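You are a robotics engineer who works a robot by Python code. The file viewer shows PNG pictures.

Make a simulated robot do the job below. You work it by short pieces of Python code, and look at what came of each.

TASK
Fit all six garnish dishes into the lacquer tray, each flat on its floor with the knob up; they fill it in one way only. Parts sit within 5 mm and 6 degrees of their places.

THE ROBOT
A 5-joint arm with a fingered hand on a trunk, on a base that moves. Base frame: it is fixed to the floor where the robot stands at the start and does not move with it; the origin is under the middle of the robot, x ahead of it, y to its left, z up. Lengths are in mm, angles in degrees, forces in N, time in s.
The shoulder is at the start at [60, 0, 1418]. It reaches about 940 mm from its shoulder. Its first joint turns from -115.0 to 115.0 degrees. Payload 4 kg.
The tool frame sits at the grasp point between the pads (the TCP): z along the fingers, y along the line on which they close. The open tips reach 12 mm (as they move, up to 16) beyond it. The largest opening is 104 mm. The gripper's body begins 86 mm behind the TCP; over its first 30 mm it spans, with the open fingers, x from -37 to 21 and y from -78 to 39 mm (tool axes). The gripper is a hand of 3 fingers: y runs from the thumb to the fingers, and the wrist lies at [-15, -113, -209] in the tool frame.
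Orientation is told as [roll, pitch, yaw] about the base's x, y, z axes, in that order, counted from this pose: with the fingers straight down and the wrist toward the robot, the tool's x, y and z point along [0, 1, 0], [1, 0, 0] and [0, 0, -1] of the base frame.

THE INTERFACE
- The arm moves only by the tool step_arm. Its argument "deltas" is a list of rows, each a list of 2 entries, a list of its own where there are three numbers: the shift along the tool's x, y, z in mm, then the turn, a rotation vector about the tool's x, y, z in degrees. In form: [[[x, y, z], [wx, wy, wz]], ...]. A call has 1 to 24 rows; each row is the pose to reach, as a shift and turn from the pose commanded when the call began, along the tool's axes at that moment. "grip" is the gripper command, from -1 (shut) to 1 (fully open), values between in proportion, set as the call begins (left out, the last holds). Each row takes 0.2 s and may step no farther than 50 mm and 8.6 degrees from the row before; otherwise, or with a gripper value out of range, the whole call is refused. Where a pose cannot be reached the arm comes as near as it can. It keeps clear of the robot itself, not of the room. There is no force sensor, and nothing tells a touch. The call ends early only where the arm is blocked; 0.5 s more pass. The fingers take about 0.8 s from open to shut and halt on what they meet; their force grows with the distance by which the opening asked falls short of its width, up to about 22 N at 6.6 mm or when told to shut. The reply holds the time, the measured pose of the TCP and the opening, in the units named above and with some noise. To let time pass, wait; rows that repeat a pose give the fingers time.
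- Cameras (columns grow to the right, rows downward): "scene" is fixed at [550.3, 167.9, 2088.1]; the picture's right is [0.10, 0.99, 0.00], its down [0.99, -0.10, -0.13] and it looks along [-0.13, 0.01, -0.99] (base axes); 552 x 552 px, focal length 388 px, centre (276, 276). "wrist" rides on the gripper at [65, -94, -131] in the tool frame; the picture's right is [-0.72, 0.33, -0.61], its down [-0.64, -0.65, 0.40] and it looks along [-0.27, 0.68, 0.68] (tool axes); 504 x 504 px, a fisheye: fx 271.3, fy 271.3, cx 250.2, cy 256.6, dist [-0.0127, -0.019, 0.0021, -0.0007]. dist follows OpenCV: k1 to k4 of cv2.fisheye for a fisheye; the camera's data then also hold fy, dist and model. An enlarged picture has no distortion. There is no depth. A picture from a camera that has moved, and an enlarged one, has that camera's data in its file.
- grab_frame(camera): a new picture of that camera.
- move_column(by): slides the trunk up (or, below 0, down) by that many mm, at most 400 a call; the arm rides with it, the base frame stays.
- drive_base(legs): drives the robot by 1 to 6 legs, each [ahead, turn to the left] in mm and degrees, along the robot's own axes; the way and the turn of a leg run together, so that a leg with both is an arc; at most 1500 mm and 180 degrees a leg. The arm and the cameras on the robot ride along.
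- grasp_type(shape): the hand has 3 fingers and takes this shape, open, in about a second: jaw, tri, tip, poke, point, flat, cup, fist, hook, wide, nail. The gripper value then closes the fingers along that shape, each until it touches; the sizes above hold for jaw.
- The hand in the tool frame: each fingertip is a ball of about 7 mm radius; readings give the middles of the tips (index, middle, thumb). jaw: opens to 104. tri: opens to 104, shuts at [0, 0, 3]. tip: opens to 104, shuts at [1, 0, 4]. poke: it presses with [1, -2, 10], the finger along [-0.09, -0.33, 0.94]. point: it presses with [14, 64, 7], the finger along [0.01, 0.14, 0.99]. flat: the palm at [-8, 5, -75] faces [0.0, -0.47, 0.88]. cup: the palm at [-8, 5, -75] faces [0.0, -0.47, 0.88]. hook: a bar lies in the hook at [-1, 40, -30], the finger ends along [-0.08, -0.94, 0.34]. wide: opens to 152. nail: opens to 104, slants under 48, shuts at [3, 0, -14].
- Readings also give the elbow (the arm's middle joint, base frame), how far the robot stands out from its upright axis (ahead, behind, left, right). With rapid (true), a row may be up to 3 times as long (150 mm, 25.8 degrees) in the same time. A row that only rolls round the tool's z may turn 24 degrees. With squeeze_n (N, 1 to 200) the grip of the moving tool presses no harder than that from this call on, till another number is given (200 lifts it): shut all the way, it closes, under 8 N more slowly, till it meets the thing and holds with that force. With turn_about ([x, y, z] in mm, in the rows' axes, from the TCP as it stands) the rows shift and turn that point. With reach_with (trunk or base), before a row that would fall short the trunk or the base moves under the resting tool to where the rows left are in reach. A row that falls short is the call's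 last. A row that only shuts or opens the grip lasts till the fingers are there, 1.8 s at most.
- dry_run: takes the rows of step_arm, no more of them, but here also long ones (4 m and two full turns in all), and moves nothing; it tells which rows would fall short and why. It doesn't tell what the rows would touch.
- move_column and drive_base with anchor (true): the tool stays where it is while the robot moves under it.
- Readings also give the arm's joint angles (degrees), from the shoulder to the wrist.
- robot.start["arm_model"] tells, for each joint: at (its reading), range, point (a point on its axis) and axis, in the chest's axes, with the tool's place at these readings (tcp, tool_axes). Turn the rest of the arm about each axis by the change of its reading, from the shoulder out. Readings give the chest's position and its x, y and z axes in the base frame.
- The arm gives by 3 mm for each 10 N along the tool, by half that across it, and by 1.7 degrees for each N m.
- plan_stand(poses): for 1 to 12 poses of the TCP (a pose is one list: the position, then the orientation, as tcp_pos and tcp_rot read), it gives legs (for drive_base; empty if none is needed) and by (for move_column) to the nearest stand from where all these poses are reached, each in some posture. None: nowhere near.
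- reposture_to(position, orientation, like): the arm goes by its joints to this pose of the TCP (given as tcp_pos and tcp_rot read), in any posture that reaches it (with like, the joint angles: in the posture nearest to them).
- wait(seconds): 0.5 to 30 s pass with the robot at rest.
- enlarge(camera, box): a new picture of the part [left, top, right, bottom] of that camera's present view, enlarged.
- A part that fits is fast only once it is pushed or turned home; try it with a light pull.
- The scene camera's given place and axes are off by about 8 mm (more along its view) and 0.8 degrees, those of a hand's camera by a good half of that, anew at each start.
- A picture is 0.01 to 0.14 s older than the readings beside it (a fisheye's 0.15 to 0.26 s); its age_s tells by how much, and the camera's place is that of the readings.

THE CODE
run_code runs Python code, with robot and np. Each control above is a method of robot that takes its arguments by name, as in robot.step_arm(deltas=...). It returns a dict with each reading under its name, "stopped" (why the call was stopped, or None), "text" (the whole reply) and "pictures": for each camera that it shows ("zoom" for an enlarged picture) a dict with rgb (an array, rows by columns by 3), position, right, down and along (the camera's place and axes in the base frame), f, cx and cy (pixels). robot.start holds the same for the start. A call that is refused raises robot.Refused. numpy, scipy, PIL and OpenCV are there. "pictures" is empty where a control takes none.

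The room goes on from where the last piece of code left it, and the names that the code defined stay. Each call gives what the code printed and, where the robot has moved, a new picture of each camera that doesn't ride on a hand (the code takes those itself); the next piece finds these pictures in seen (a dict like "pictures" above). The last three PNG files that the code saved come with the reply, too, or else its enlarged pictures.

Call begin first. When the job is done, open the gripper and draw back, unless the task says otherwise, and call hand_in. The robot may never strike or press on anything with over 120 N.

Request:
begin()

```text
The code runs in /workdir/runs/start0.
clock: 0.0
tcp_pos: [311.2, -137.1, 955.6]
tcp_rot: [3.4, -28.1, -35.0]
grip_width: 103.5
shape: jaw
fingertips: [[6.2, 57.2, 2.5], [-11.4, 58.7, 3.2], [-0.5, -59.1, 2.0]]
joint angles: [32.0, 96.6, 0.0, 133.4, 0.0, -115.2, 3.3]
elbow: [340.3, -175.8, 1345.7]
trunk travel left (down, up): [-931.0, 59.0]
robot x, y, heading: [-3.3, -1.5, 0.2]
stands out: [426.0, 286.0, 326.0, 326.0]
chest position: [0.0, -0.8, 1418.9]
chest axes: [[1.0, 0.0, 0.0], [0.0, 1.0, 0.0], [0.0, 0.0, 1.0]]
at 0 s; pictures: scene
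```

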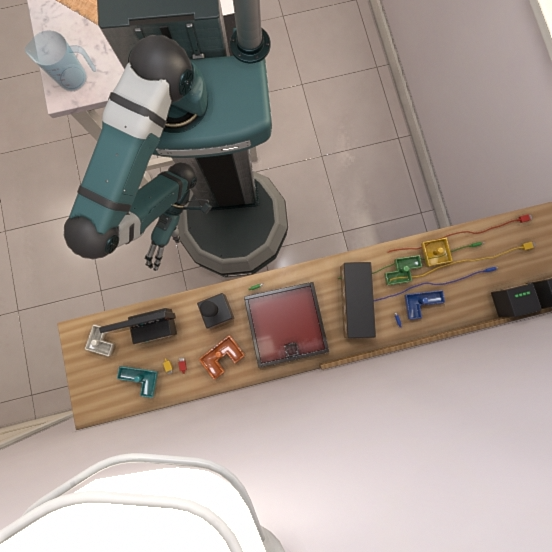

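```python
print({k:v for k,v in robot.start.items() if k not in('pictures',)})
from PIL import Image
def sv(p,n): Image.fromarray(p['rgb']).save(n)
Z={}
for n,b in dict(L=[70,290,210,430],M=[195,260,335,400],R=[350,210,490,350]).items():
    r=robot.enlarge(camera='scene',box=b); Z[n]=r['pictures']['zoom']; sv(Z[n],n+'.png')
    print({k:v for k,v in Z[n].items() if k!='rgb'},Z[n]['rgb'].shape)
```

```text
{'stopped': None, 'text': 'clock: 0.0\ntcp_pos: [311.2, -137.1, 955.6]\ntcp_rot: [3.4, -28.1, -35.0]\ngrip_width: 103.5\nshape: jaw\nfingertips: [[6.2, 57.2, 2.5], [-11.4, 58.7, 3.2], [-0.5, -59.1, 2.0]]\njoint angles: [32.0, 96.6, 0.0, 133.4, 0.0, -115.2, 3.3]\nelbow: [340.3, -175.8, 1345.7]\ntrunk travel left (down, up): [-931.0, 59.0]\nrobot x, y, heading: [-3.3, -1.5, 0.2]\nstands out: [426.0, 286.0, 326.0, 326.0]\nchest position: [0.0, -0.8, 1418.9]\nchest axes: [[1.0, 0.0, 0.0], [0.0, 1.0, 0.0], [0.0, 0.0, 1.0]]', 'clock': 0.0, 'tcp_pos': [311.2, -137.1, 955.6], 'tcp_rot': [3.4, -28.1, -35.0], 'grip_width': 103.5, 'shape': 'jaw', 'fingertips': [[6.2, 57.2, 2.5], [-11.4, 58.7, 3.2], [-0.5, -59.1, 2.0]], 'joint angles': [32.0, 96.6, 0.0, 133.4, 0.0, -115.2, 3.3], 'elbow': [340.3, -175.8, 1345.7], 'trunk travel left (down, up)': [-931.0, 59.0], 'robot x, y, heading': [-3.3, -1.5, 0.2], 'stands out': [426.0, 286.0, 326.0, 326.0], 'chest position': [0.0, -0.8, 1418.9], 'chest axes': [[1.0, 0.0, 0.0], [0.0, 1.0, 0.0], [0.0, 0.0, 1.0]], 'arm_model': {'at': [32.05, 96.55, 0.0, 133.39, 0.0, -115.17, 3.3], 'range': [[-112.0, 112.0], [-18.0, 155.0], [0.0, 0.0], [2.0, 147.0], [0.0, 0.0], [-115.0, 115.0], [-172.0, 172.0]], 'point': [[60.0, 0.0, -99.9], [60.0, 0.0, 0.1], [145.7, -53.7, -11.5], [342.1, -176.7, -75.8], [288.9, -143.3, -177.4], [132.5, -45.4, -332.6], [186.3, -79.1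, -362.0]], 'axis': [[0.0, 0.0, -1.0], [0.5306, 0.8476, 0.0], [0.0, 0.0, 0.0], [0.5306, 0.8476, 0.0], [0.0, 0.0, 0.0], [0.5306, 0.8476, 0.0], [0.7696, -0.4818, -0.419]], 'slides': [False, False, False, False, False, False, False], 'tcp': [310.5, -136.7, -462.5], 'tool_axes': [[0.5502, 0.8334, 0.0522], [0.722, -0.5062, 0.4718], [0.4196, -0.2218, -0.8802]]}}
{'position': array([ 550.3,  167.9, 2088.1]), 'right': array([0.1012, 0.9949, 0.    ]), 'down': array([ 0.9867, -0.1004, -0.1276]), 'along': array([-0.1269,  0.0129, -0.9918]), 'f': 1528.1, 'cx': 812.2, 'cy': -55.2, 'age_s': 0.033} (552, 552, 3)
{'position': array([ 550.3,  167.9, 2088.1]), 'right': array([0.1012, 0.9949, 0.    ]), 'down': array([ 0.9867, -0.1004, -0.1276]), 'along': array([-0.1269,  0.0129, -0.9918]), 'f': 1528.1, 'cx': 319.4, 'cy': 63.1, 'age_s': 0.033} (552, 552, 3)
{'position': array([ 550.3,  167.9, 2088.1]), 'right': array([0.1012, 0.9949, 0.    ]), 'down': array([ 0.9867, -0.1004, -0.1276]), 'along': array([-0.1269,  0.0129, -0.9918]), 'f': 1528.1, 'cx': -291.8, 'cy': 260.2, 'age_s': 0.033} (552, 552, 3)
at 0 s; pictures: L.png, M.png, R.png
```

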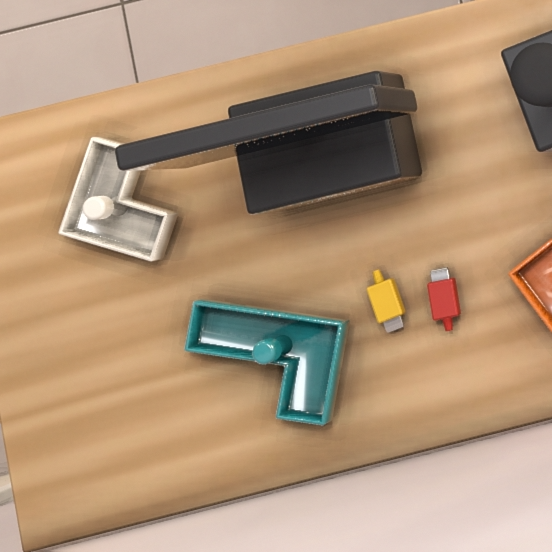

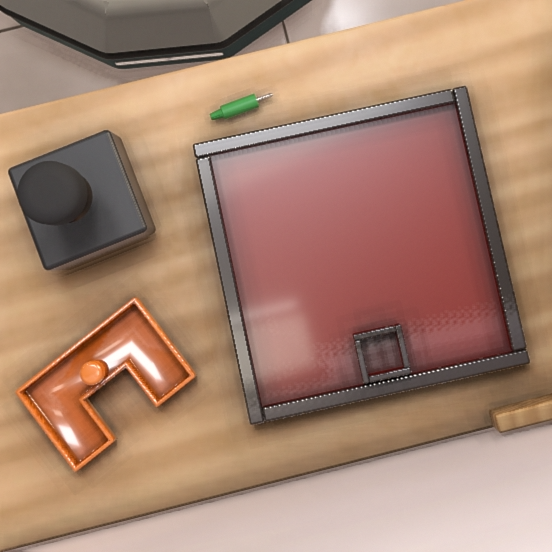

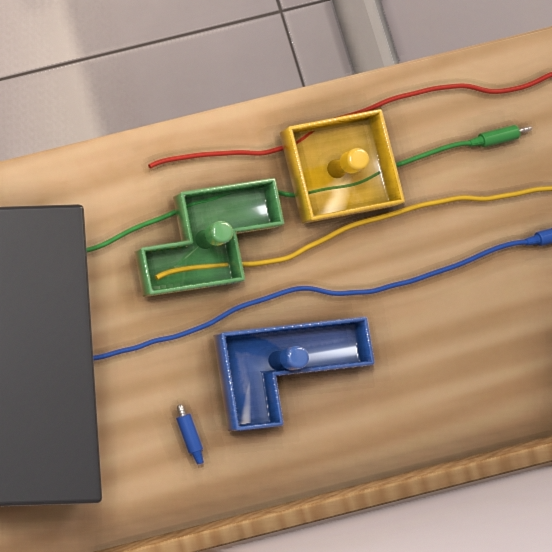

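```python
for n,b in dict(T=[238,275,338,375],LL=[75,305,175,405],RR=[370,230,470,330]).items():
    r=robot.enlarge(camera='scene',box=b); Z[n]=r['pictures']['zoom']
    Image.fromarray(Z[n]['rgb']).resize((1104,1104),Image.BICUBIC).save(n+'.png')
    print({k:v for k,v in Z[n].items() if k!='rgb'},Z[n]['rgb'].shape)
```

```text
{'position': array([ 550.3,  167.9, 2088.1]), 'right': array([0.1012, 0.9949, 0.    ]), 'down': array([ 0.9867, -0.1004, -0.1276]), 'along': array([-0.1269,  0.0129, -0.9918]), 'f': 2139.3, 'cx': 209.8, 'cy': 5.5, 'age_s': 0.033} (552, 552, 3)
{'position': array([ 550.3,  167.9, 2088.1]), 'right': array([0.1012, 0.9949, 0.    ]), 'down': array([ 0.9867, -0.1004, -0.1276]), 'along': array([-0.1269,  0.0129, -0.9918]), 'f': 2139.3, 'cx': 1109.5, 'cy': -160.1, 'age_s': 0.033} (552, 552, 3)
{'position': array([ 550.3,  167.9, 2088.1]), 'right': array([0.1012, 0.9949, 0.    ]), 'down': array([ 0.9867, -0.1004, -0.1276]), 'along': array([-0.1269,  0.0129, -0.9918]), 'f': 2139.3, 'cx': -518.9, 'cy': 253.9, 'age_s': 0.033} (552, 552, 3)
at 0 s; pictures: T.png, LL.png, RR.png
```

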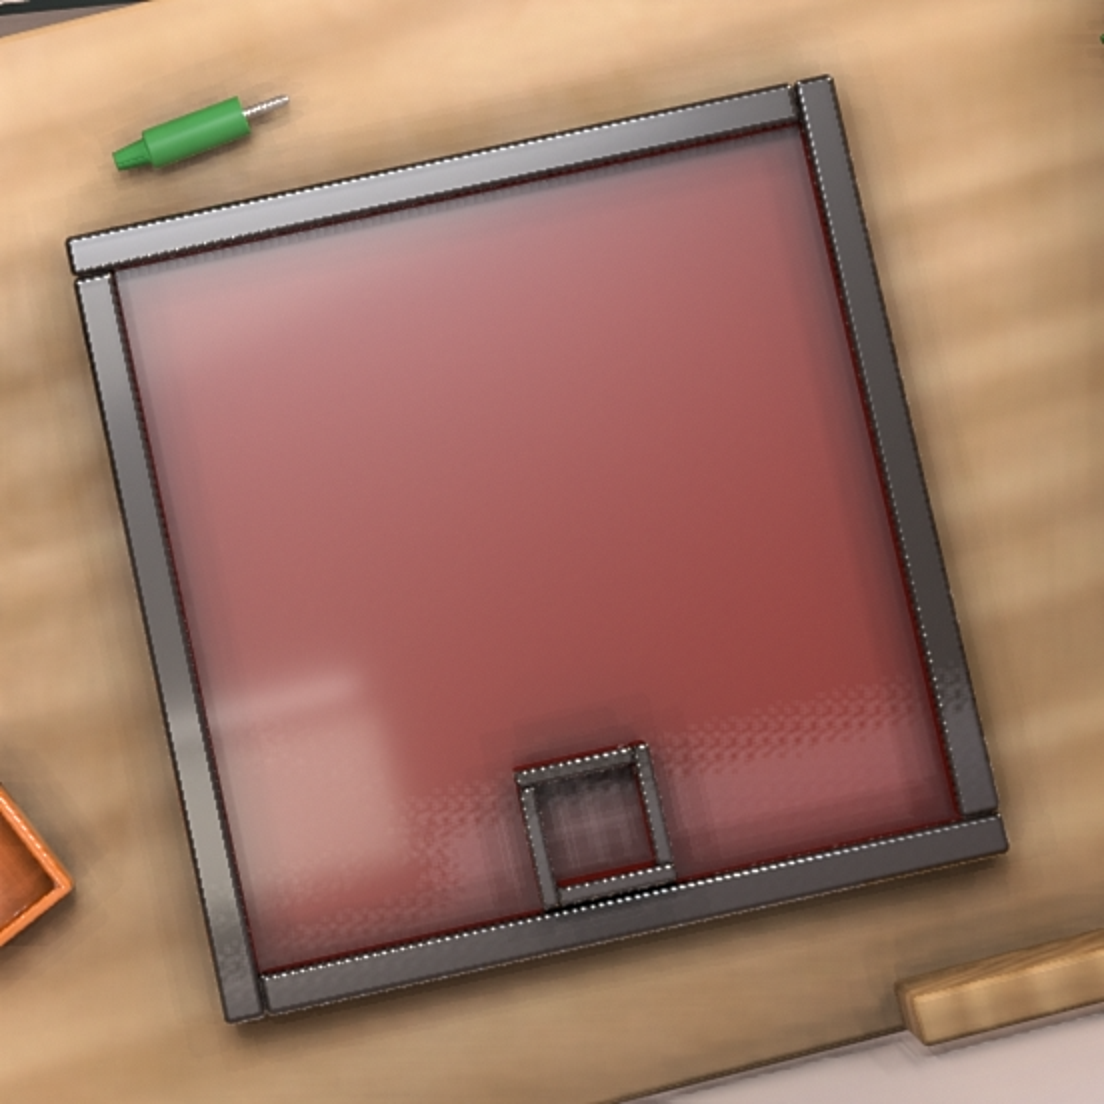

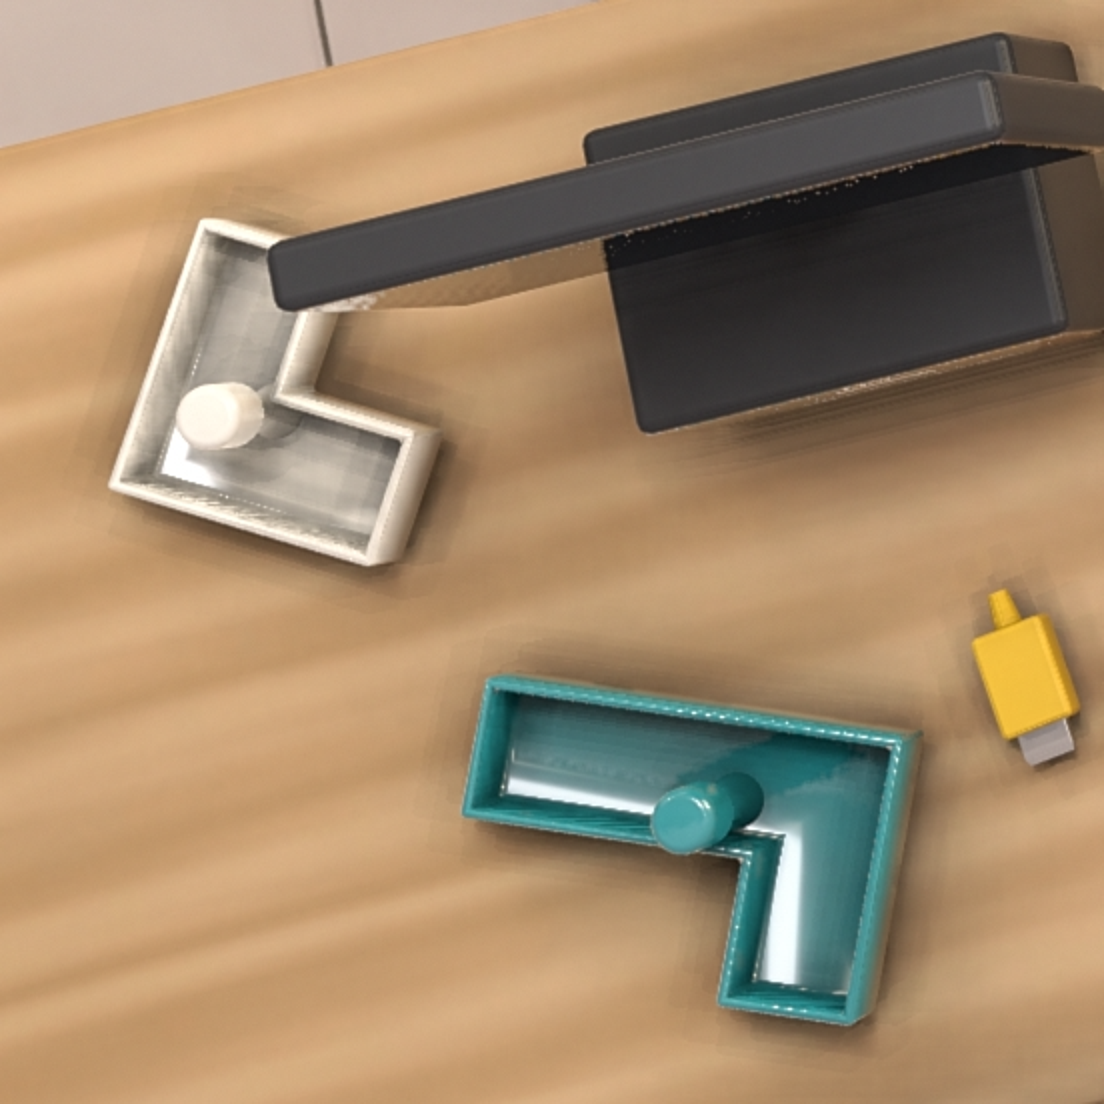

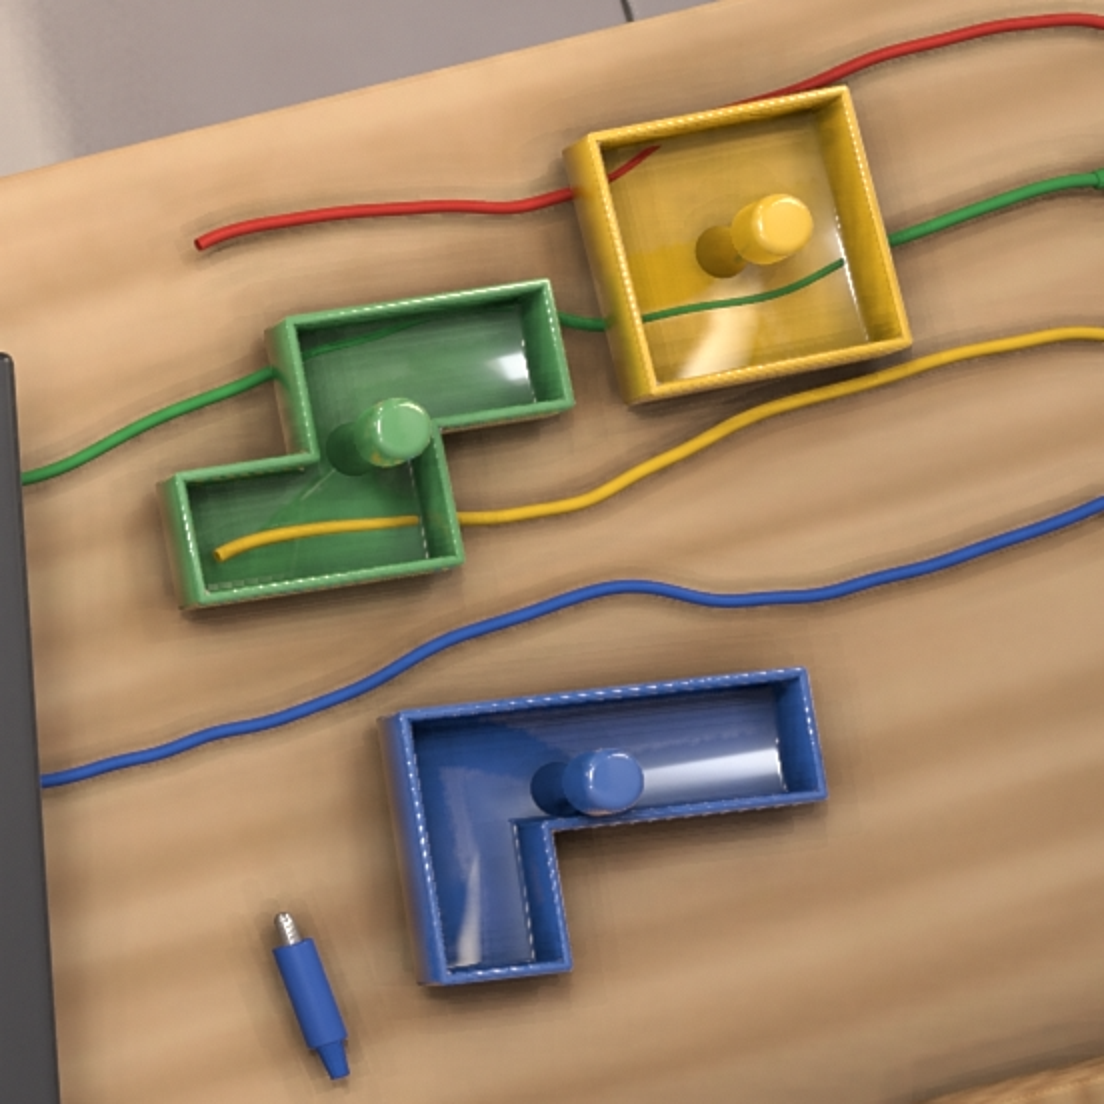

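```python
r=robot.grab_frame(camera='wrist'); W0=r['pictures']['wrist']; sv(W0,'w.png')
print({k:v for k,v in W0.items() if k!='rgb'})
print(r['text'])
```

```text
{'position': array([ 222.7,   -6.1, 1029.4]), 'right': array([-0.4184, -0.6273,  0.6569]), 'down': array([-0.655 , -0.2926, -0.6967]), 'along': array([ 0.6293, -0.7217, -0.2884]), 'f': 271.3, 'cx': 250.2, 'cy': 256.6, 'fy': 271.3, 'dist': array([-0.0127, -0.019 ,  0.0021, -0.0007]), 'model': 'fisheye', 'age_s': 0.185}
taken
at 0 s; pictures: w.png
```

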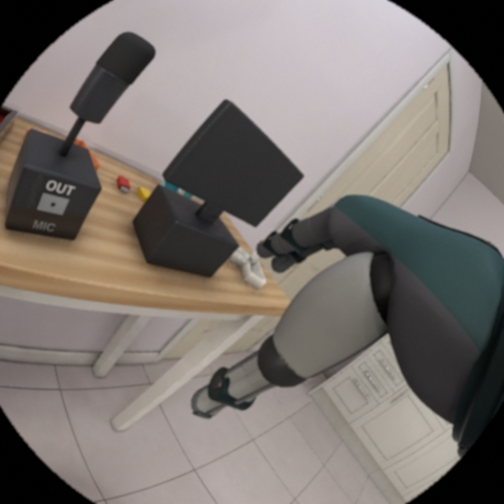

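```python
import cv2, itertools
from scipy.spatial.transform import Rotation as Rot
from scipy.optimize import least_squares
P=dict(white=[(0,0),(0,1),(1,1)],teal=[(0,0),(1,0),(2,0),(2,1)],blue=[(0,0),(1,0),(2,0),(0,1)],green=[(1,0),(2,0),(0,1),(1,1)],yellow=[(0,0),(1,0),(0,1),(1,1)],orange=[(0,0),(1,0),(2,0),(0,1),(2,1)])
def norm(c):
    a=min(x for x,y in c);b=min(y for x,y in c);return tuple(sorted((x-a,y-b) for x,y in c))
def rots(c):
    o={}
    for k in range(4):
        o.setdefault(norm(c),k); c=[(y,-x) for x,y in c]  # ccw as seen
    return o
free={(x,y) for x in range(5) for y in range(5)}-{(2,4)}
sols=[]
def rec(fr,left,cur):
    if not left: sols.append(dict(cur));return
    t=min(fr)
    for n in left:
        for s,k in rots(P[n]).items():
            dx,dy=t[0]-s[0][0],t[1]-s[0][1]
            cs={(x+dx,y+dy) for x,y in s}
            if cs<=fr: cur[n]=(k,sorted(cs)); rec(fr-cs,[m for m in left if m!=n],cur); del cur[n]
rec(free,list(P),{})
for s in sols:
    g=[['#']*5 for _ in range(5)]
    for n,(k,cs) in s.items():
        for x,y in cs:g[y][x]=n[0].upper()
    print('\n'.join(''.join(r) for r in g),{n:v[0] for n,v in s.items()},'\n')
def ray(p,u,v):
    if p.get('model')=='fisheye':
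        x=(u-p['cx'])/p['f'];y=(v-p['cy'])/p['fy'];td=np.hypot(x,y);t=td;k=p['dist']
        for _ in range(20): t=td/(1+k[0]*t**2+k[1]*t**4+k[2]*t**6+k[3]*t**8)
        d=np.array([np.sin(t)*x/td,np.sin(t)*y/td,np.cos(t)])
    else: d=np.array([(u-p['cx'])/p['f'],(v-p['cy'])/p['f'],1])
    d=d[0]*p['right']+d[1]*p['down']+d[2]*p['along']
    return np.array(p['position'],float),d/np.linalg.norm(d)
def proj(p,X):
    X=np.atleast_2d(X)-p['position'];x=X@p['right'];y=X@p['down'];z=X@p['along']
    if p.get('model')=='fisheye':
        r=np.hypot(x,y);t=np.arctan2(r,z);k=p['dist'];td=t*(1+k[0]*t**2+k[1]*t**4+k[2]*t**6+k[3]*t**8)
        return np.c_[p['cx']+p['f']*td*x/r,p['cy']+p['fy']*td*y/r]
    return np.c_[p['cx']+p['f']*x/z,p['cy']+p['f']*y/z]
def atz(p,u,v,z):
    o,d=ray(p,u,v);return o+d*(z-o[2])/d[2]
def tri(*obs):
    A=np.zeros((3,3));b=np.zeros(3);rs=[ray(*o) for o in obs]
    for o,d in rs: M=np.eye(3)-np.outer(d,d);A+=M;b+=M@o
    X=np.linalg.solve(A,b);return X.round(1),[round(float(np.linalg.norm(np.cross(X-o,d))),1) for o,d in rs]
np.set_printoptions(suppress=True,precision=2,linewidth=160)
print('red plug',tri((W0,124,183),(Z['L'],443,298)))
r=robot.enlarge(camera='wrist',box=[0,20,200,260]);ZW1=r['pictures']['zoom'];sv(ZW1,'a.png')
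r=robot.enlarge(camera='wrist',box=[110,90,330,320]);ZW2=r['pictures']['zoom'];sv(ZW2,'b.png')
print({k:v for k,v in ZW2.items() if k!='rgb'},ZW2['rgb'].shape)
```

```text
OOTTT
OBBGT
OOBGG
YYBWG
YY#WW {'orange': 1, 'yellow': 0, 'blue': 3, 'teal': 0, 'green': 1, 'white': 0} 

red plug (array([ 642.8, -131.4,  861.4]), [1.8, 1.8])
{'position': array([ 222.7,   -6.1, 1029.4]), 'right': array([-0.42, -0.63,  0.66]), 'down': array([-0.66, -0.29, -0.7 ]), 'along': array([ 0.63, -0.72, -0.29]), 'f': 467.5, 'cx': 328.8, 'cy': 380.1, 'age_s': 0.185} (504, 504, 3)
at 0 s; pictures: a.png, b.png
```

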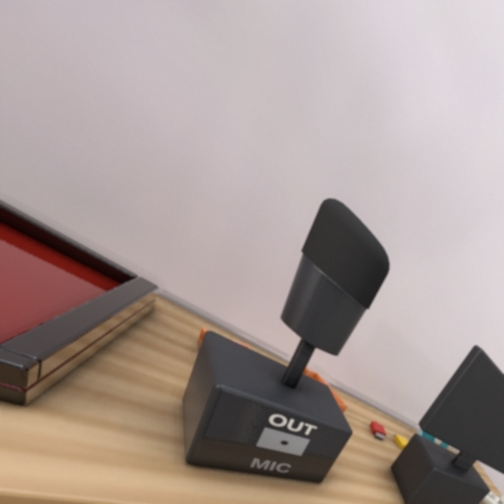

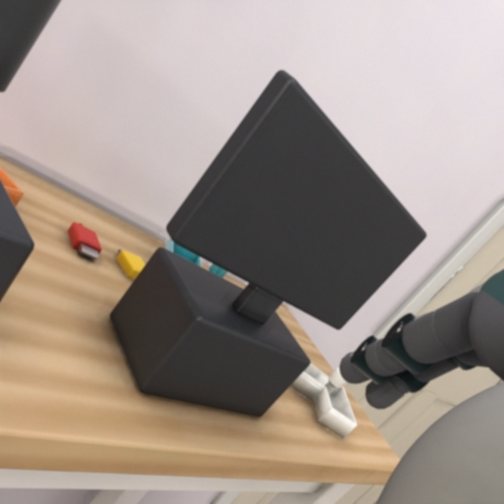

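```python
S0=robot.start['pictures']['scene']
zt=855
for n,uv in dict(fl=(58,324),fr=(551,203),bl=(77,430),b2=(320,370)).items(): print(n,atz(S0,*uv,zt))
for n,(p,u,v) in dict(white=('LL',210,417),teal=('LL',685,820),green=('RR',398,428),yellow=('RR',780,224),blue=('RR',610,778)).items(): print(n,atz(Z[p],u/2,v/2,zt+50))
print('orange',atz(Z['M'],93,373,zt+50))
for uv in [(115,275),(803,125),(958,817),(262,975)]: print('tray',atz(Z['T'],uv[0]/2,uv[1]/2,zt+25))
print('monitor top', tri((ZW2,286,76),(Z['LL'],995/2,105/2)), tri((ZW2,425,235),(Z['LL'],272/2,250/2)))
print('mic top', tri((W0,137,39),(Z['M'],52,192)))
print('mon base corner', tri((ZW2,262,414),(Z['LL'],640/2,130/2)))
for z in (0,400,750,900): print(z,atz(S0,50,117,z),atz(S0,108,105,z),atz(S0,105,0,z))
r=robot.enlarge(camera='scene',box=[0,0,300,300]);sv(r['pictures']['zoom'],'a.png')
r=robot.enlarge(camera='scene',box=[330,180,552,402]);sv(r['pictures']['zoom'],'b.png')
print(robot.dry_run(deltas=[[[0,0,-100],[0,0,0]],[[0,0,-100],[0,0,30]]])['text'])
```

```text
fl [ 474.88 -516.33  855.  ]
fr [ 243.31 1107.84  855.  ]
bl [ 802.45 -468.21  855.  ]
b2 [699.66 290.27 855.  ]
white [ 545.15 -382.4   905.  ]
teal [ 665.36 -259.48  905.  ]
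green [417.16 584.78 905.  ]
yellow [370.61 699.99 905.  ]
blue [519.99 629.04 905.  ]
orange [617.97 -12.14 905.  ]
tray [461.81  90.41 880.  ]
tray [439.18 288.54 880.  ]
tray [635.58 309.64 880.  ]
tray [658.83 113.01 880.  ]
monitor top (array([ 490.8, -122. , 1055. ]), [0.2, 0.2]) (array([ 507.9, -296.7, 1053.5]), [0.2, 0.2])
mic top (array([ 486.8,   -6.2, 1050.4]), [1.5, 1.5])
mon base corner (array([ 479.4, -274.6,  855.9]), [5.4, 5.4])
0 [ -762.56 -1001.26     0.  ] [-802.49 -666.96    0.  ] [-1475.71  -653.8      0.  ]
400 [-511.07 -777.29  400.  ] [-543.34 -507.03  400.  ] [-1087.61  -496.39   400.  ]
750 [-291.01 -581.32  750.  ] [-316.6 -367.1  750. ] [-748.01 -358.66  750.  ]
900 [-196.7  -497.34  900.  ] [-219.42 -307.12  900.  ] [-602.47 -299.64  900.  ]
would fall short: row 1, 2 (row 1: joint 4 at its end (1 is at the shoulder); short by 92.0 mm and 1.0 degrees; no clear posture reaches the last pose from here; with reach_with the robot looks for a place from which the rows are in reach)
fingertips at the last pose, as now bent (base frame): [[295.0, -162.0, 1065.0], [282.0, -171.0, 1060.0], [249.0, -64.0, 1019.0]]
at 0 s; pictures: scene, a.png, b.png
```

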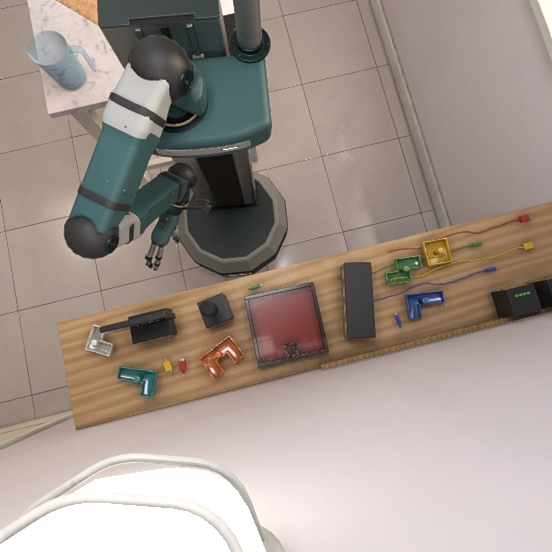

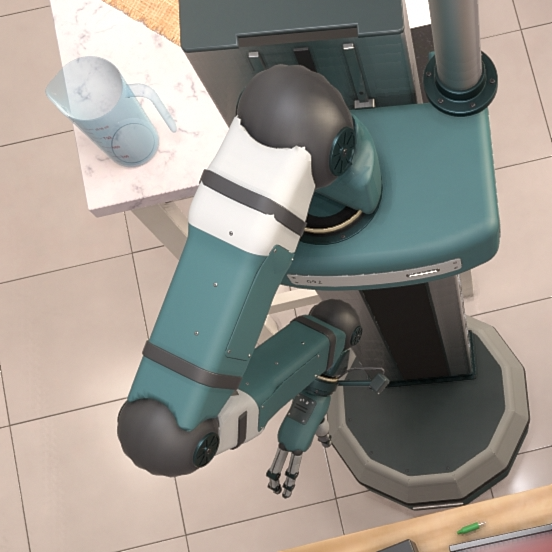

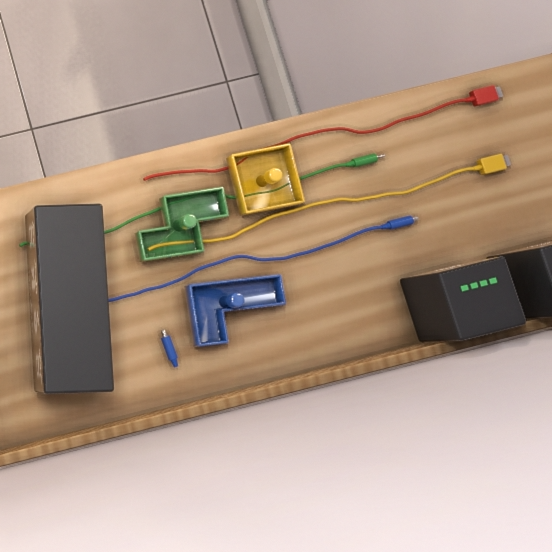

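```python
R0=np.array([[0,1,0],[1,0,0],[0,0,-1.]]).T
def Rof(rpy): return Rot.from_euler('xyz',rpy,degrees=True).as_matrix()@R0
def rpyof(R): return Rot.from_matrix(R@R0.T).as_euler('xyz',degrees=True)
AM=robot.start['arm_model']
JI=[0,1,3,5,6]
def fk(q7):  # chest frame
    R=np.array(AM['tool_axes']).T.copy();p=np.array(AM['tcp'],float);pts=[np.array(x,float) for x in AM['point']]
    for i in reversed(JI):
        a=np.array(AM['axis'][i]);a=a/np.linalg.norm(a);c=np.array(AM['point'][i],float)
        M=Rot.from_rotvec(a*np.radians(q7[i]-AM['at'][i])).as_matrix()
        p=c+M@(p-c);R=M@R
        for j in range(i+1,7): pts[j]=c+M@(pts[j]-c)
    return p,R,pts
def rd(n=1):
    rs=[robot.wait(seconds=0.5) for _ in range(n)]
    o=dict(rs[-1])
    for k in ['tcp_pos','tcp_rot','chest position','chest axes','joint angles','robot x, y, heading','grip_width','fingertips']: o[k]=np.mean([r[k] for r in rs],0)
    return o
for i in range(6):
    r=robot.wait(seconds=0.5);print(r['tcp_pos'],r['tcp_rot'],r['chest position'],r['chest axes'][0],r['robot x, y, heading'],r['joint angles'])
p,R,_=fk(r['joint angles']);print(p+r['chest position'],rpyof(R))
print(R.T@np.array(AM['axis'][6]), R.T@(np.array(AM['point'][6])-p),R.T@(np.array(AM['point'][5])-p))
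```

```text
[311.3, -137.2, 955.6] [3.4, -28.2, -35.0] [0.0, -0.8, 1418.9] [1.0, 0.0, 0.0] [-3.3, -1.5, 0.2] [32.0, 96.5, 0.0, 133.4, 0.0, -115.2, 3.3]
[311.2, -137.1, 955.6] [3.4, -28.2, -35.0] [0.0, -0.8, 1418.9] [1.0, 0.0, 0.0] [-3.3, -1.5, 0.2] [32.0, 96.6, 0.0, 133.4, 0.0, -115.2, 3.3]
[311.2, -137.1, 955.5] [3.4, -28.2, -35.0] [0.0, -0.8, 1418.9] [1.0, 0.0, 0.0] [-3.3, -1.5, 0.2] [32.0, 96.6, 0.0, 133.4, 0.0, -115.2, 3.3]
[311.3, -137.1, 955.6] [3.4, -28.2, -35.0] [0.0, -0.8, 1418.9] [1.0, 0.0, 0.0] [-3.3, -1.5, 0.2] [32.0, 96.6, 0.0, 133.4, 0.0, -115.2, 3.3]
[311.3, -137.1, 955.5] [3.4, -28.2, -35.0] [0.0, -0.8, 1418.9] [1.0, 0.0, 0.0] [-3.3, -1.5, 0.2] [32.0, 96.6, 0.0, 133.4, 0.0, -115.2, 3.3]
[311.2, -137.1, 955.6] [3.4, -28.2, -35.0] [0.0, -0.8, 1418.9] [1.0, 0.0, 0.0] [-3.3, -1.5, 0.2] [32.0, 96.6, 0.0, 133.4, 0.0, -115.2, 3.3]
[ 310.28 -137.07  956.26] [  3.39 -28.12 -34.98]
[-0.   0.6  0.8] [ -15.2   -71.07 -153.25] [ -15.13 -113.13 -209.15]
at 3 s; pictures: scene
```

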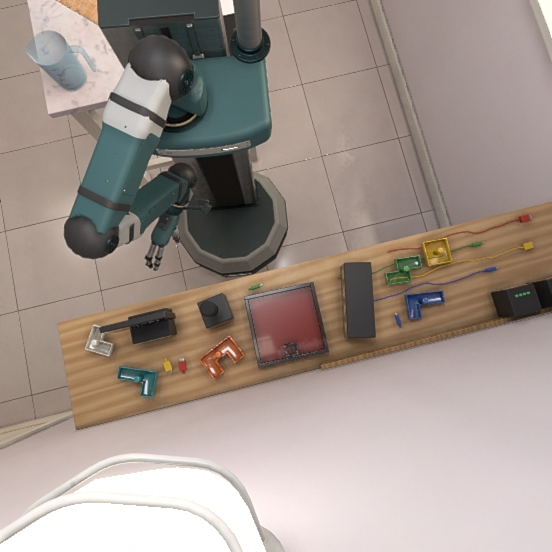

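```python
WR=np.array([-15.15,-113.13,-209.15]); AX=np.array([0,0.602,0.7986]);AX/=np.linalg.norm(AX)
def Rz(a): return Rot.from_euler('z',a,degrees=True).as_matrix()
def Ry(a): return Rot.from_euler('y',a,degrees=True).as_matrix()
last=r
def upd(r):
    global last
    last=r
    if r.get('stopped'): print('STOPPED',r['stopped'])
    return r
def shoulder(r=None):
    r=r or last
    return np.array(r['chest position'])+60*np.array(r['chest axes'][0])
def orient(pos,pitch=0,roll=0,sh=None):
    sh=shoulder() if sh is None else sh
    L=Ry(pitch)@R0@Rot.from_rotvec(AX*np.radians(roll)).as_matrix()
    w=L@WR; d=np.array(pos[:2])-sh[:2]
    phi=np.degrees(np.arctan2(d[1],d[0])+np.arcsin(w[1]/np.linalg.norm(d)))
    return Rz(phi)@L,phi
def cur(r=None):
    r=r or last
    p=np.array(r['tcp_pos']);R=Rof(r['tcp_rot']);a=R@AX
    w=p+R@WR-shoulder(r);phi=np.degrees(np.arctan2(w[1],w[0]))
    al=Rz(-phi)@a;pitch=-(np.degrees(np.arctan2(al[0],-al[2]))-np.degrees(np.arctan2(AX[1],AX[2])))
    return p,R,pitch,r['joint angles'][6],phi
def mkrows(wps,step=30,astep=5):
    p0,Rc,pi0,ro0,_=cur();rows=[];a=np.r_[p0,pi0,ro0];Rp=Rc
    for w in wps:
        b=np.r_[w[0],w[1] if len(w)>1 else 0,w[2] if len(w)>2 else 0]
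        n=max(1,int(np.ceil(np.linalg.norm(b[:3]-a[:3])/step)))
        while True:
            seg=[];Rq=Rp;ok=True
            for i in range(1,n+1):
                c=a+(b-a)*i/n;R,_=orient(c[:3],c[3],c[4])
                if np.degrees(Rot.from_matrix(Rq.T@R).magnitude())>astep: ok=False;break
                Rq=R;seg.append([(Rc.T@(c[:3]-p0)).tolist(),np.degrees(Rot.from_matrix(Rc.T@R).as_rotvec()).tolist()])
            if ok:break
            n+=1
            assert n<200
        rows+=seg;a=b;Rp=Rq
    return rows
def show(r=None):
    r=r or last
    print('tcp',r['tcp_pos'],r['tcp_rot'],'w',r['grip_width'],'q',r['joint angles'],'chest',r['chest position'],'hd %.1f'%np.degrees(np.arctan2(r['chest axes'][0][1],r['chest axes'][0][0])),'t',r['clock'])
def go(pos,pitch=0,roll=0,step=30,astep=5,v=True,**kw):
    for it in range(12):
        rows=mkrows([(np.array(pos,float),pitch,roll)],step,astep)
        r=upd(robot.step_arm(deltas=rows[:24],**kw))
        if r['stopped'] or len(rows)<=24: break
    if v: show()
    if 'short' in r['text']: print(r['text'])
    return r
def pol(rad,ang,z): 
    s=shoulder();return np.array([s[0]+rad*np.cos(np.radians(ang)),s[1]+rad*np.sin(np.radians(ang)),z])
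print(cur()[2:],rpyof(orient(last['tcp_pos'],cur()[2],3.3)[0]))
rows=mkrows([(pol(330,-29,1030),-8,0),(pol(400,-29,1120),0,0)])
print(len(rows),robot.dry_run(deltas=rows)['text'])
```

```text
(np.float64(-28.277901888429085), 3.3, np.float64(-31.736327540042996)) [  3.4  -28.2  -34.92]
9 every row is in reach
fingertips at the last pose, as now bent (base frame): [[462.0, -219.0, 1117.0], [454.0, -234.0, 1116.0], [359.0, -164.0, 1118.0]]
at 3 s; pictures: scene
```

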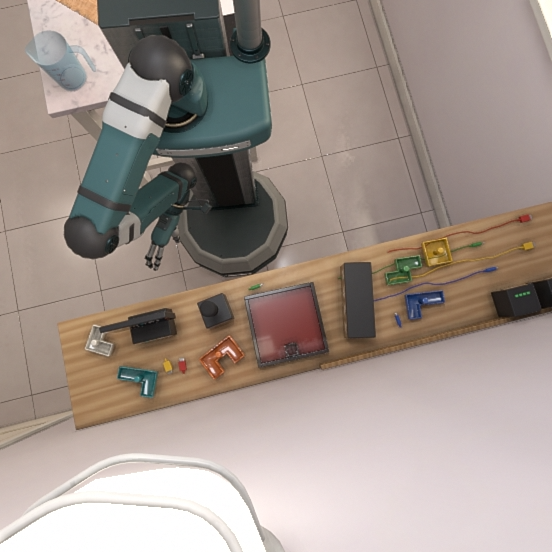

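```python
r=upd(robot.step_arm(deltas=rows));show();print(r['text']);print(pol(400,-29,1120))
def wr(n='w.png',sc=2):
    p=robot.grab_frame(camera='wrist')['pictures']['wrist']
    if n: Image.fromarray(p['rgb']).resize((504*sc,504*sc),Image.BICUBIC).save(n)
    return p
W1=wr()
```

```text
tcp [409.1, -194.5, 1119.6] [-0.1, 0.2, -31.2] w 103.8 q [31.3, 33.7, 0.0, 141.5, 0.0, -32.2, -0.1] chest [0.3, -0.9, 1418.9] hd 0.0 t 5.4
clock: 5.4
tcp_pos: [409.1, -194.5, 1119.6]
tcp_rot: [-0.1, 0.2, -31.2]
grip_width: 103.8
shape: jaw
fingertips: [[6.2, 57.2, 2.5], [-11.4, 58.7, 3.2], [-0.5, -59.1, 2.0]]
joint angles: [31.3, 33.7, 0.0, 141.5, 0.0, -32.2, -0.1]
elbow: [244.4, -113.8, 1681.0]
joints allow a turn about the tool's z of: [0.0, 0.0]
trunk travel left (down, up): [-931.0, 59.0]
robot x, y, heading: [-3.3, -1.5, 0.2]
stands out: [474.0, 286.0, 326.0, 326.0]
chest position: [0.3, -0.9, 1418.9]
chest axes: [[1.0, 0.0, -0.0002], [0.0, 1.0, 0.0001], [0.0002, -0.0001, 1.0]]
[ 410.15 -194.82 1120.  ]
at 5 s; pictures: scene, w.png
```

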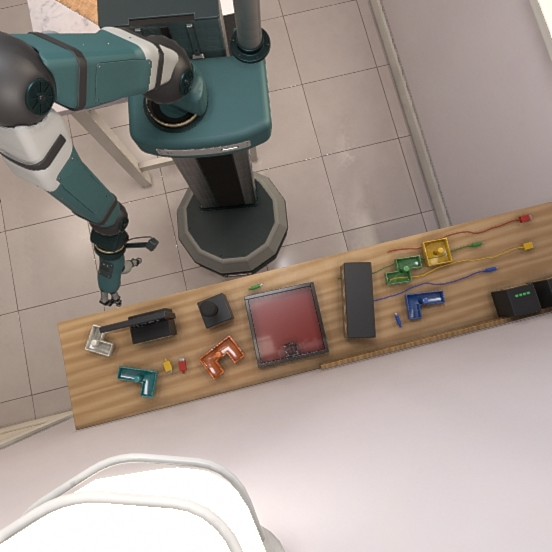

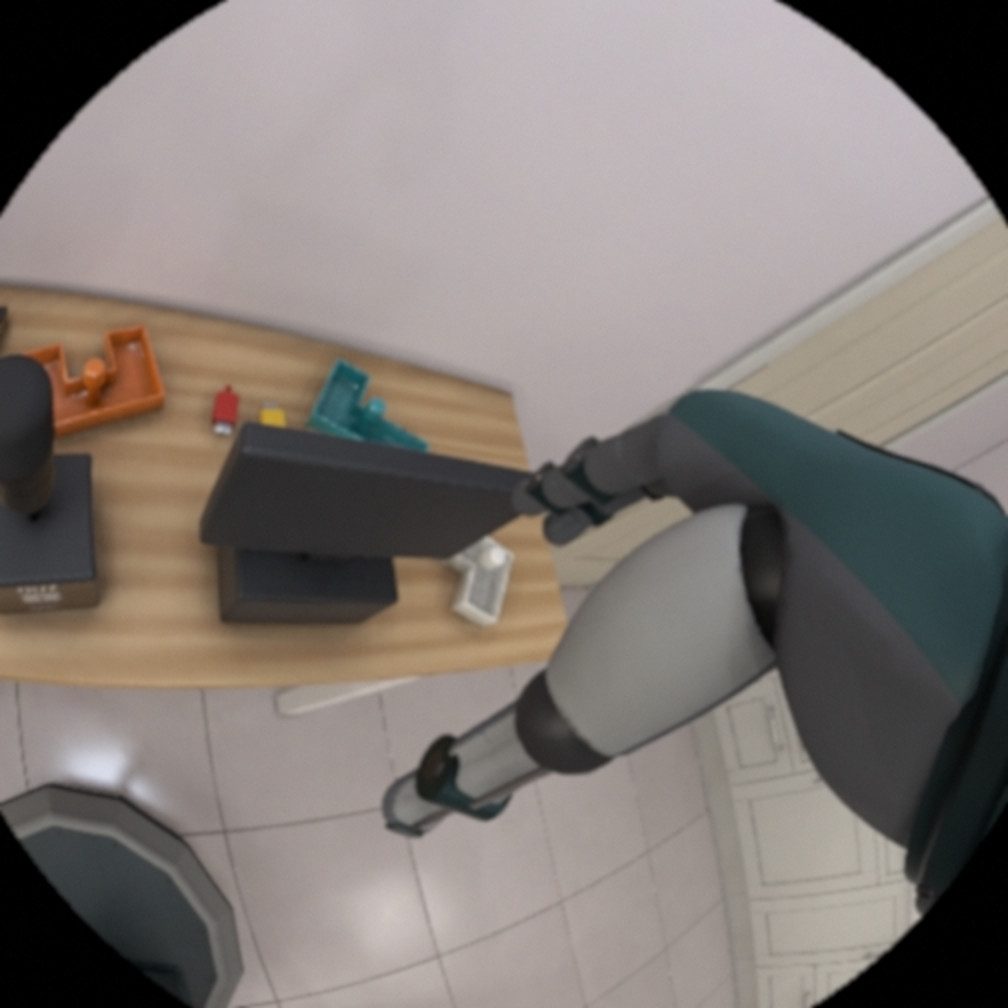

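```python
go(pol(420,-60,1150));go(pol(400,-90,1130),pitch=25)
W2=wr('w.png')
go(pol(430,-90,1150),pitch=25,roll=60)
W3=wr('w2.png')
```

```text
tcp [270.2, -362.4, 1151.3] [0.1, 0.1, -62.3] w 103.8 q [62.0, 28.4, 0.0, 139.4, 0.0, -24.8, 0.2] chest [0.1, -0.8, 1418.9] hd 0.0 t 8.1
tcp [61.2, -404.1, 1128.0] [-0.1, 25.0, -91.9] w 103.8 q [92.1, 33.9, 0.0, 123.8, 0.0, 10.4, -0.2] chest [0.5, -0.7, 1418.9] hd 0.0 t 10.3
tcp [58.4, -429.7, 1149.6] [11.9, 30.3, -148.4] w 103.8 q [95.3, 30.9, 0.0, 125.2, 0.0, 11.9, 59.8] chest [-0.1, -0.8, 1418.9] hd 0.0 t 13.5
at 13 s; pictures: scene, w.png, w2.png
```

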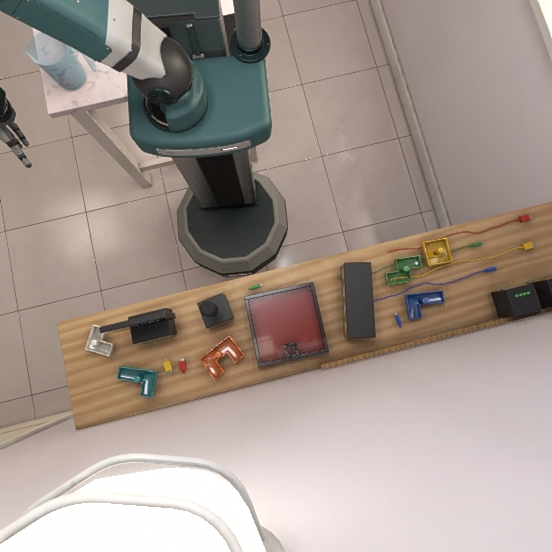

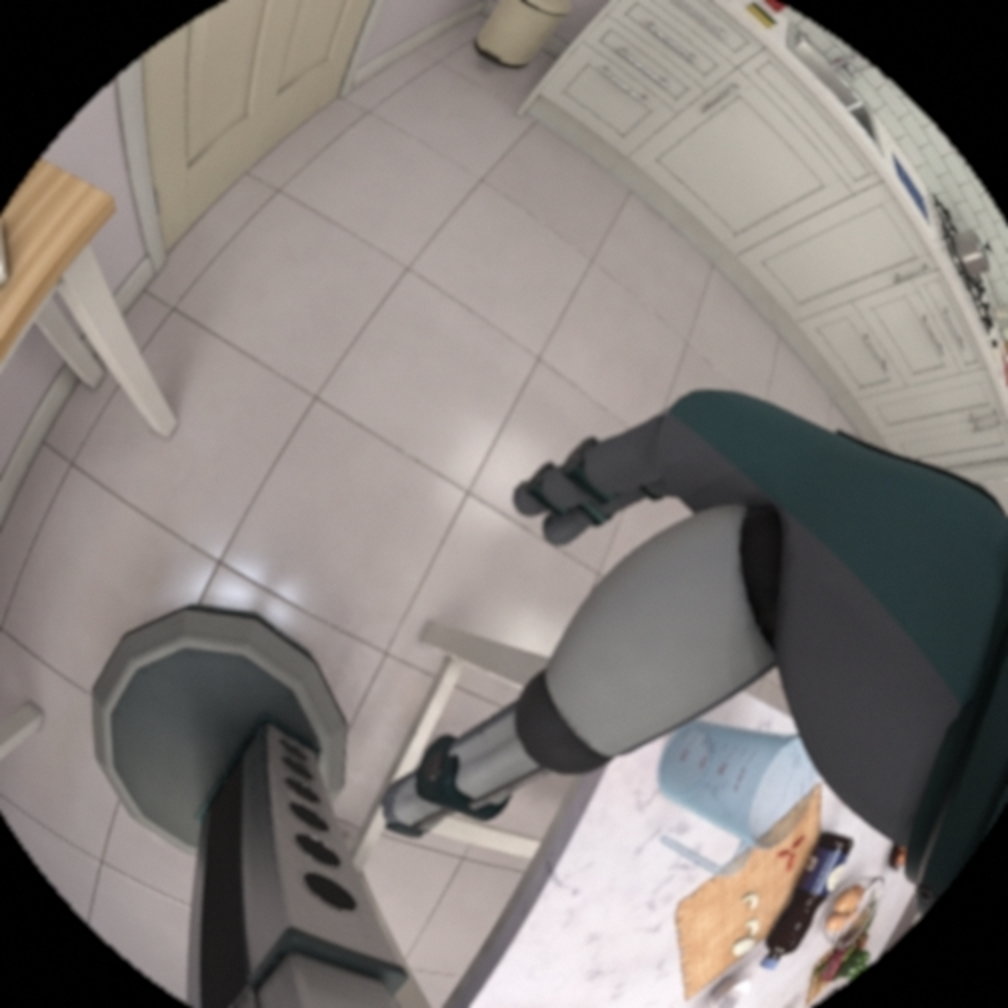

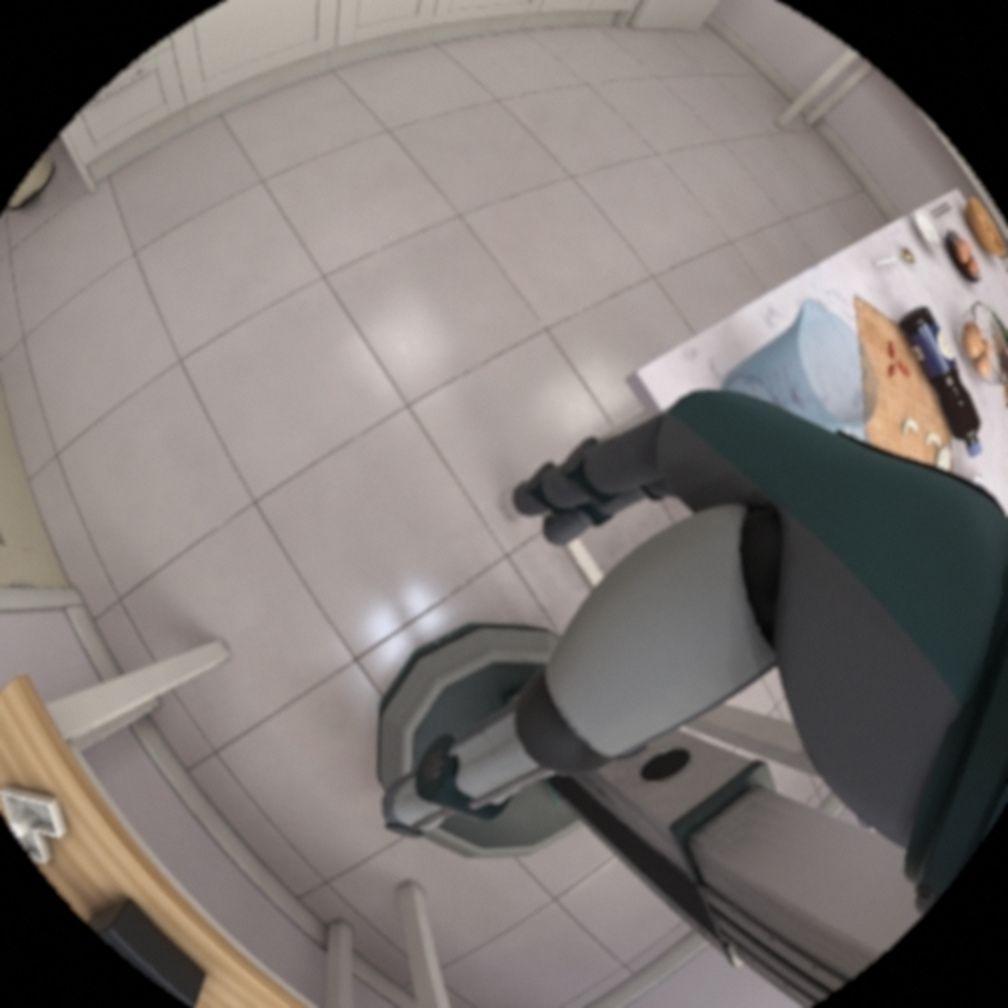

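```python
TA=8.1
Nn=np.array([np.cos(np.radians(TA)),np.sin(np.radians(TA)),0]);Ss=np.array([-Nn[1],Nn[0],0])
def ns(X): X=np.asarray(X);return np.array([X[0]*Nn[0]+X[1]*Nn[1],X[0]*Ss[0]+X[1]*Ss[1]]+list(X[2:]))
def xy(n,s,z=0): return n*Nn+s*Ss+[0,0,z]
def ortho(p,z,n0,n1,s0,s1,res,grid=100):
    nn,ss=np.meshgrid(np.arange(n0,n1,res),np.arange(s0,s1,res),indexing='ij')
    X=nn.reshape(-1,1)*Nn+ss.reshape(-1,1)*Ss+[0,0,z]
    uv=proj(p,X).astype(np.float32)-0.5
    im=cv2.remap(p['rgb'],uv[:,0].reshape(nn.shape),uv[:,1].reshape(nn.shape),cv2.INTER_CUBIC)
    if grid:
        for g in np.arange(np.ceil(n0/grid)*grid,n1,grid):
            y=int((g-n0)/res);im[y,::4]=(0,0,255);cv2.putText(im,str(int(g)),(0,y),0,0.4,(255,0,0),1)
        for g in np.arange(np.ceil(s0/grid)*grid,s1,grid):
            x=int((g-s0)/res);im[::4,x]=(0,0,255);cv2.putText(im,str(int(g)),(x,12),0,0.4,(255,0,0),1)
    return im
for i,p in enumerate([W2,W3,seen['scene']]): Image.fromarray(ortho(p,0,-700,800,-900,1300,2)).save('o%d.png'%i)
X=tri((W3,638/2,372/2),(S0,49,113));print(X,ns(X[0]))
print('edge',[ns(atz(W2,u/2,v/2,X[0][2])) for u,v in [(605,768),(550,870),(475,1000)]])
```

```text
(array([-251.3, -537. ,  832.8]), [2.3, 2.3]) [-324.46 -496.23  832.8 ]
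edge [array([-323.55, -349.8 ,  832.8 ]), array([-319.8 , -218.76,  832.8 ]), array([-326.62,   -9.97,  832.8 ])]
at 13 s; pictures: o0.png, o1.png, o2.png
```

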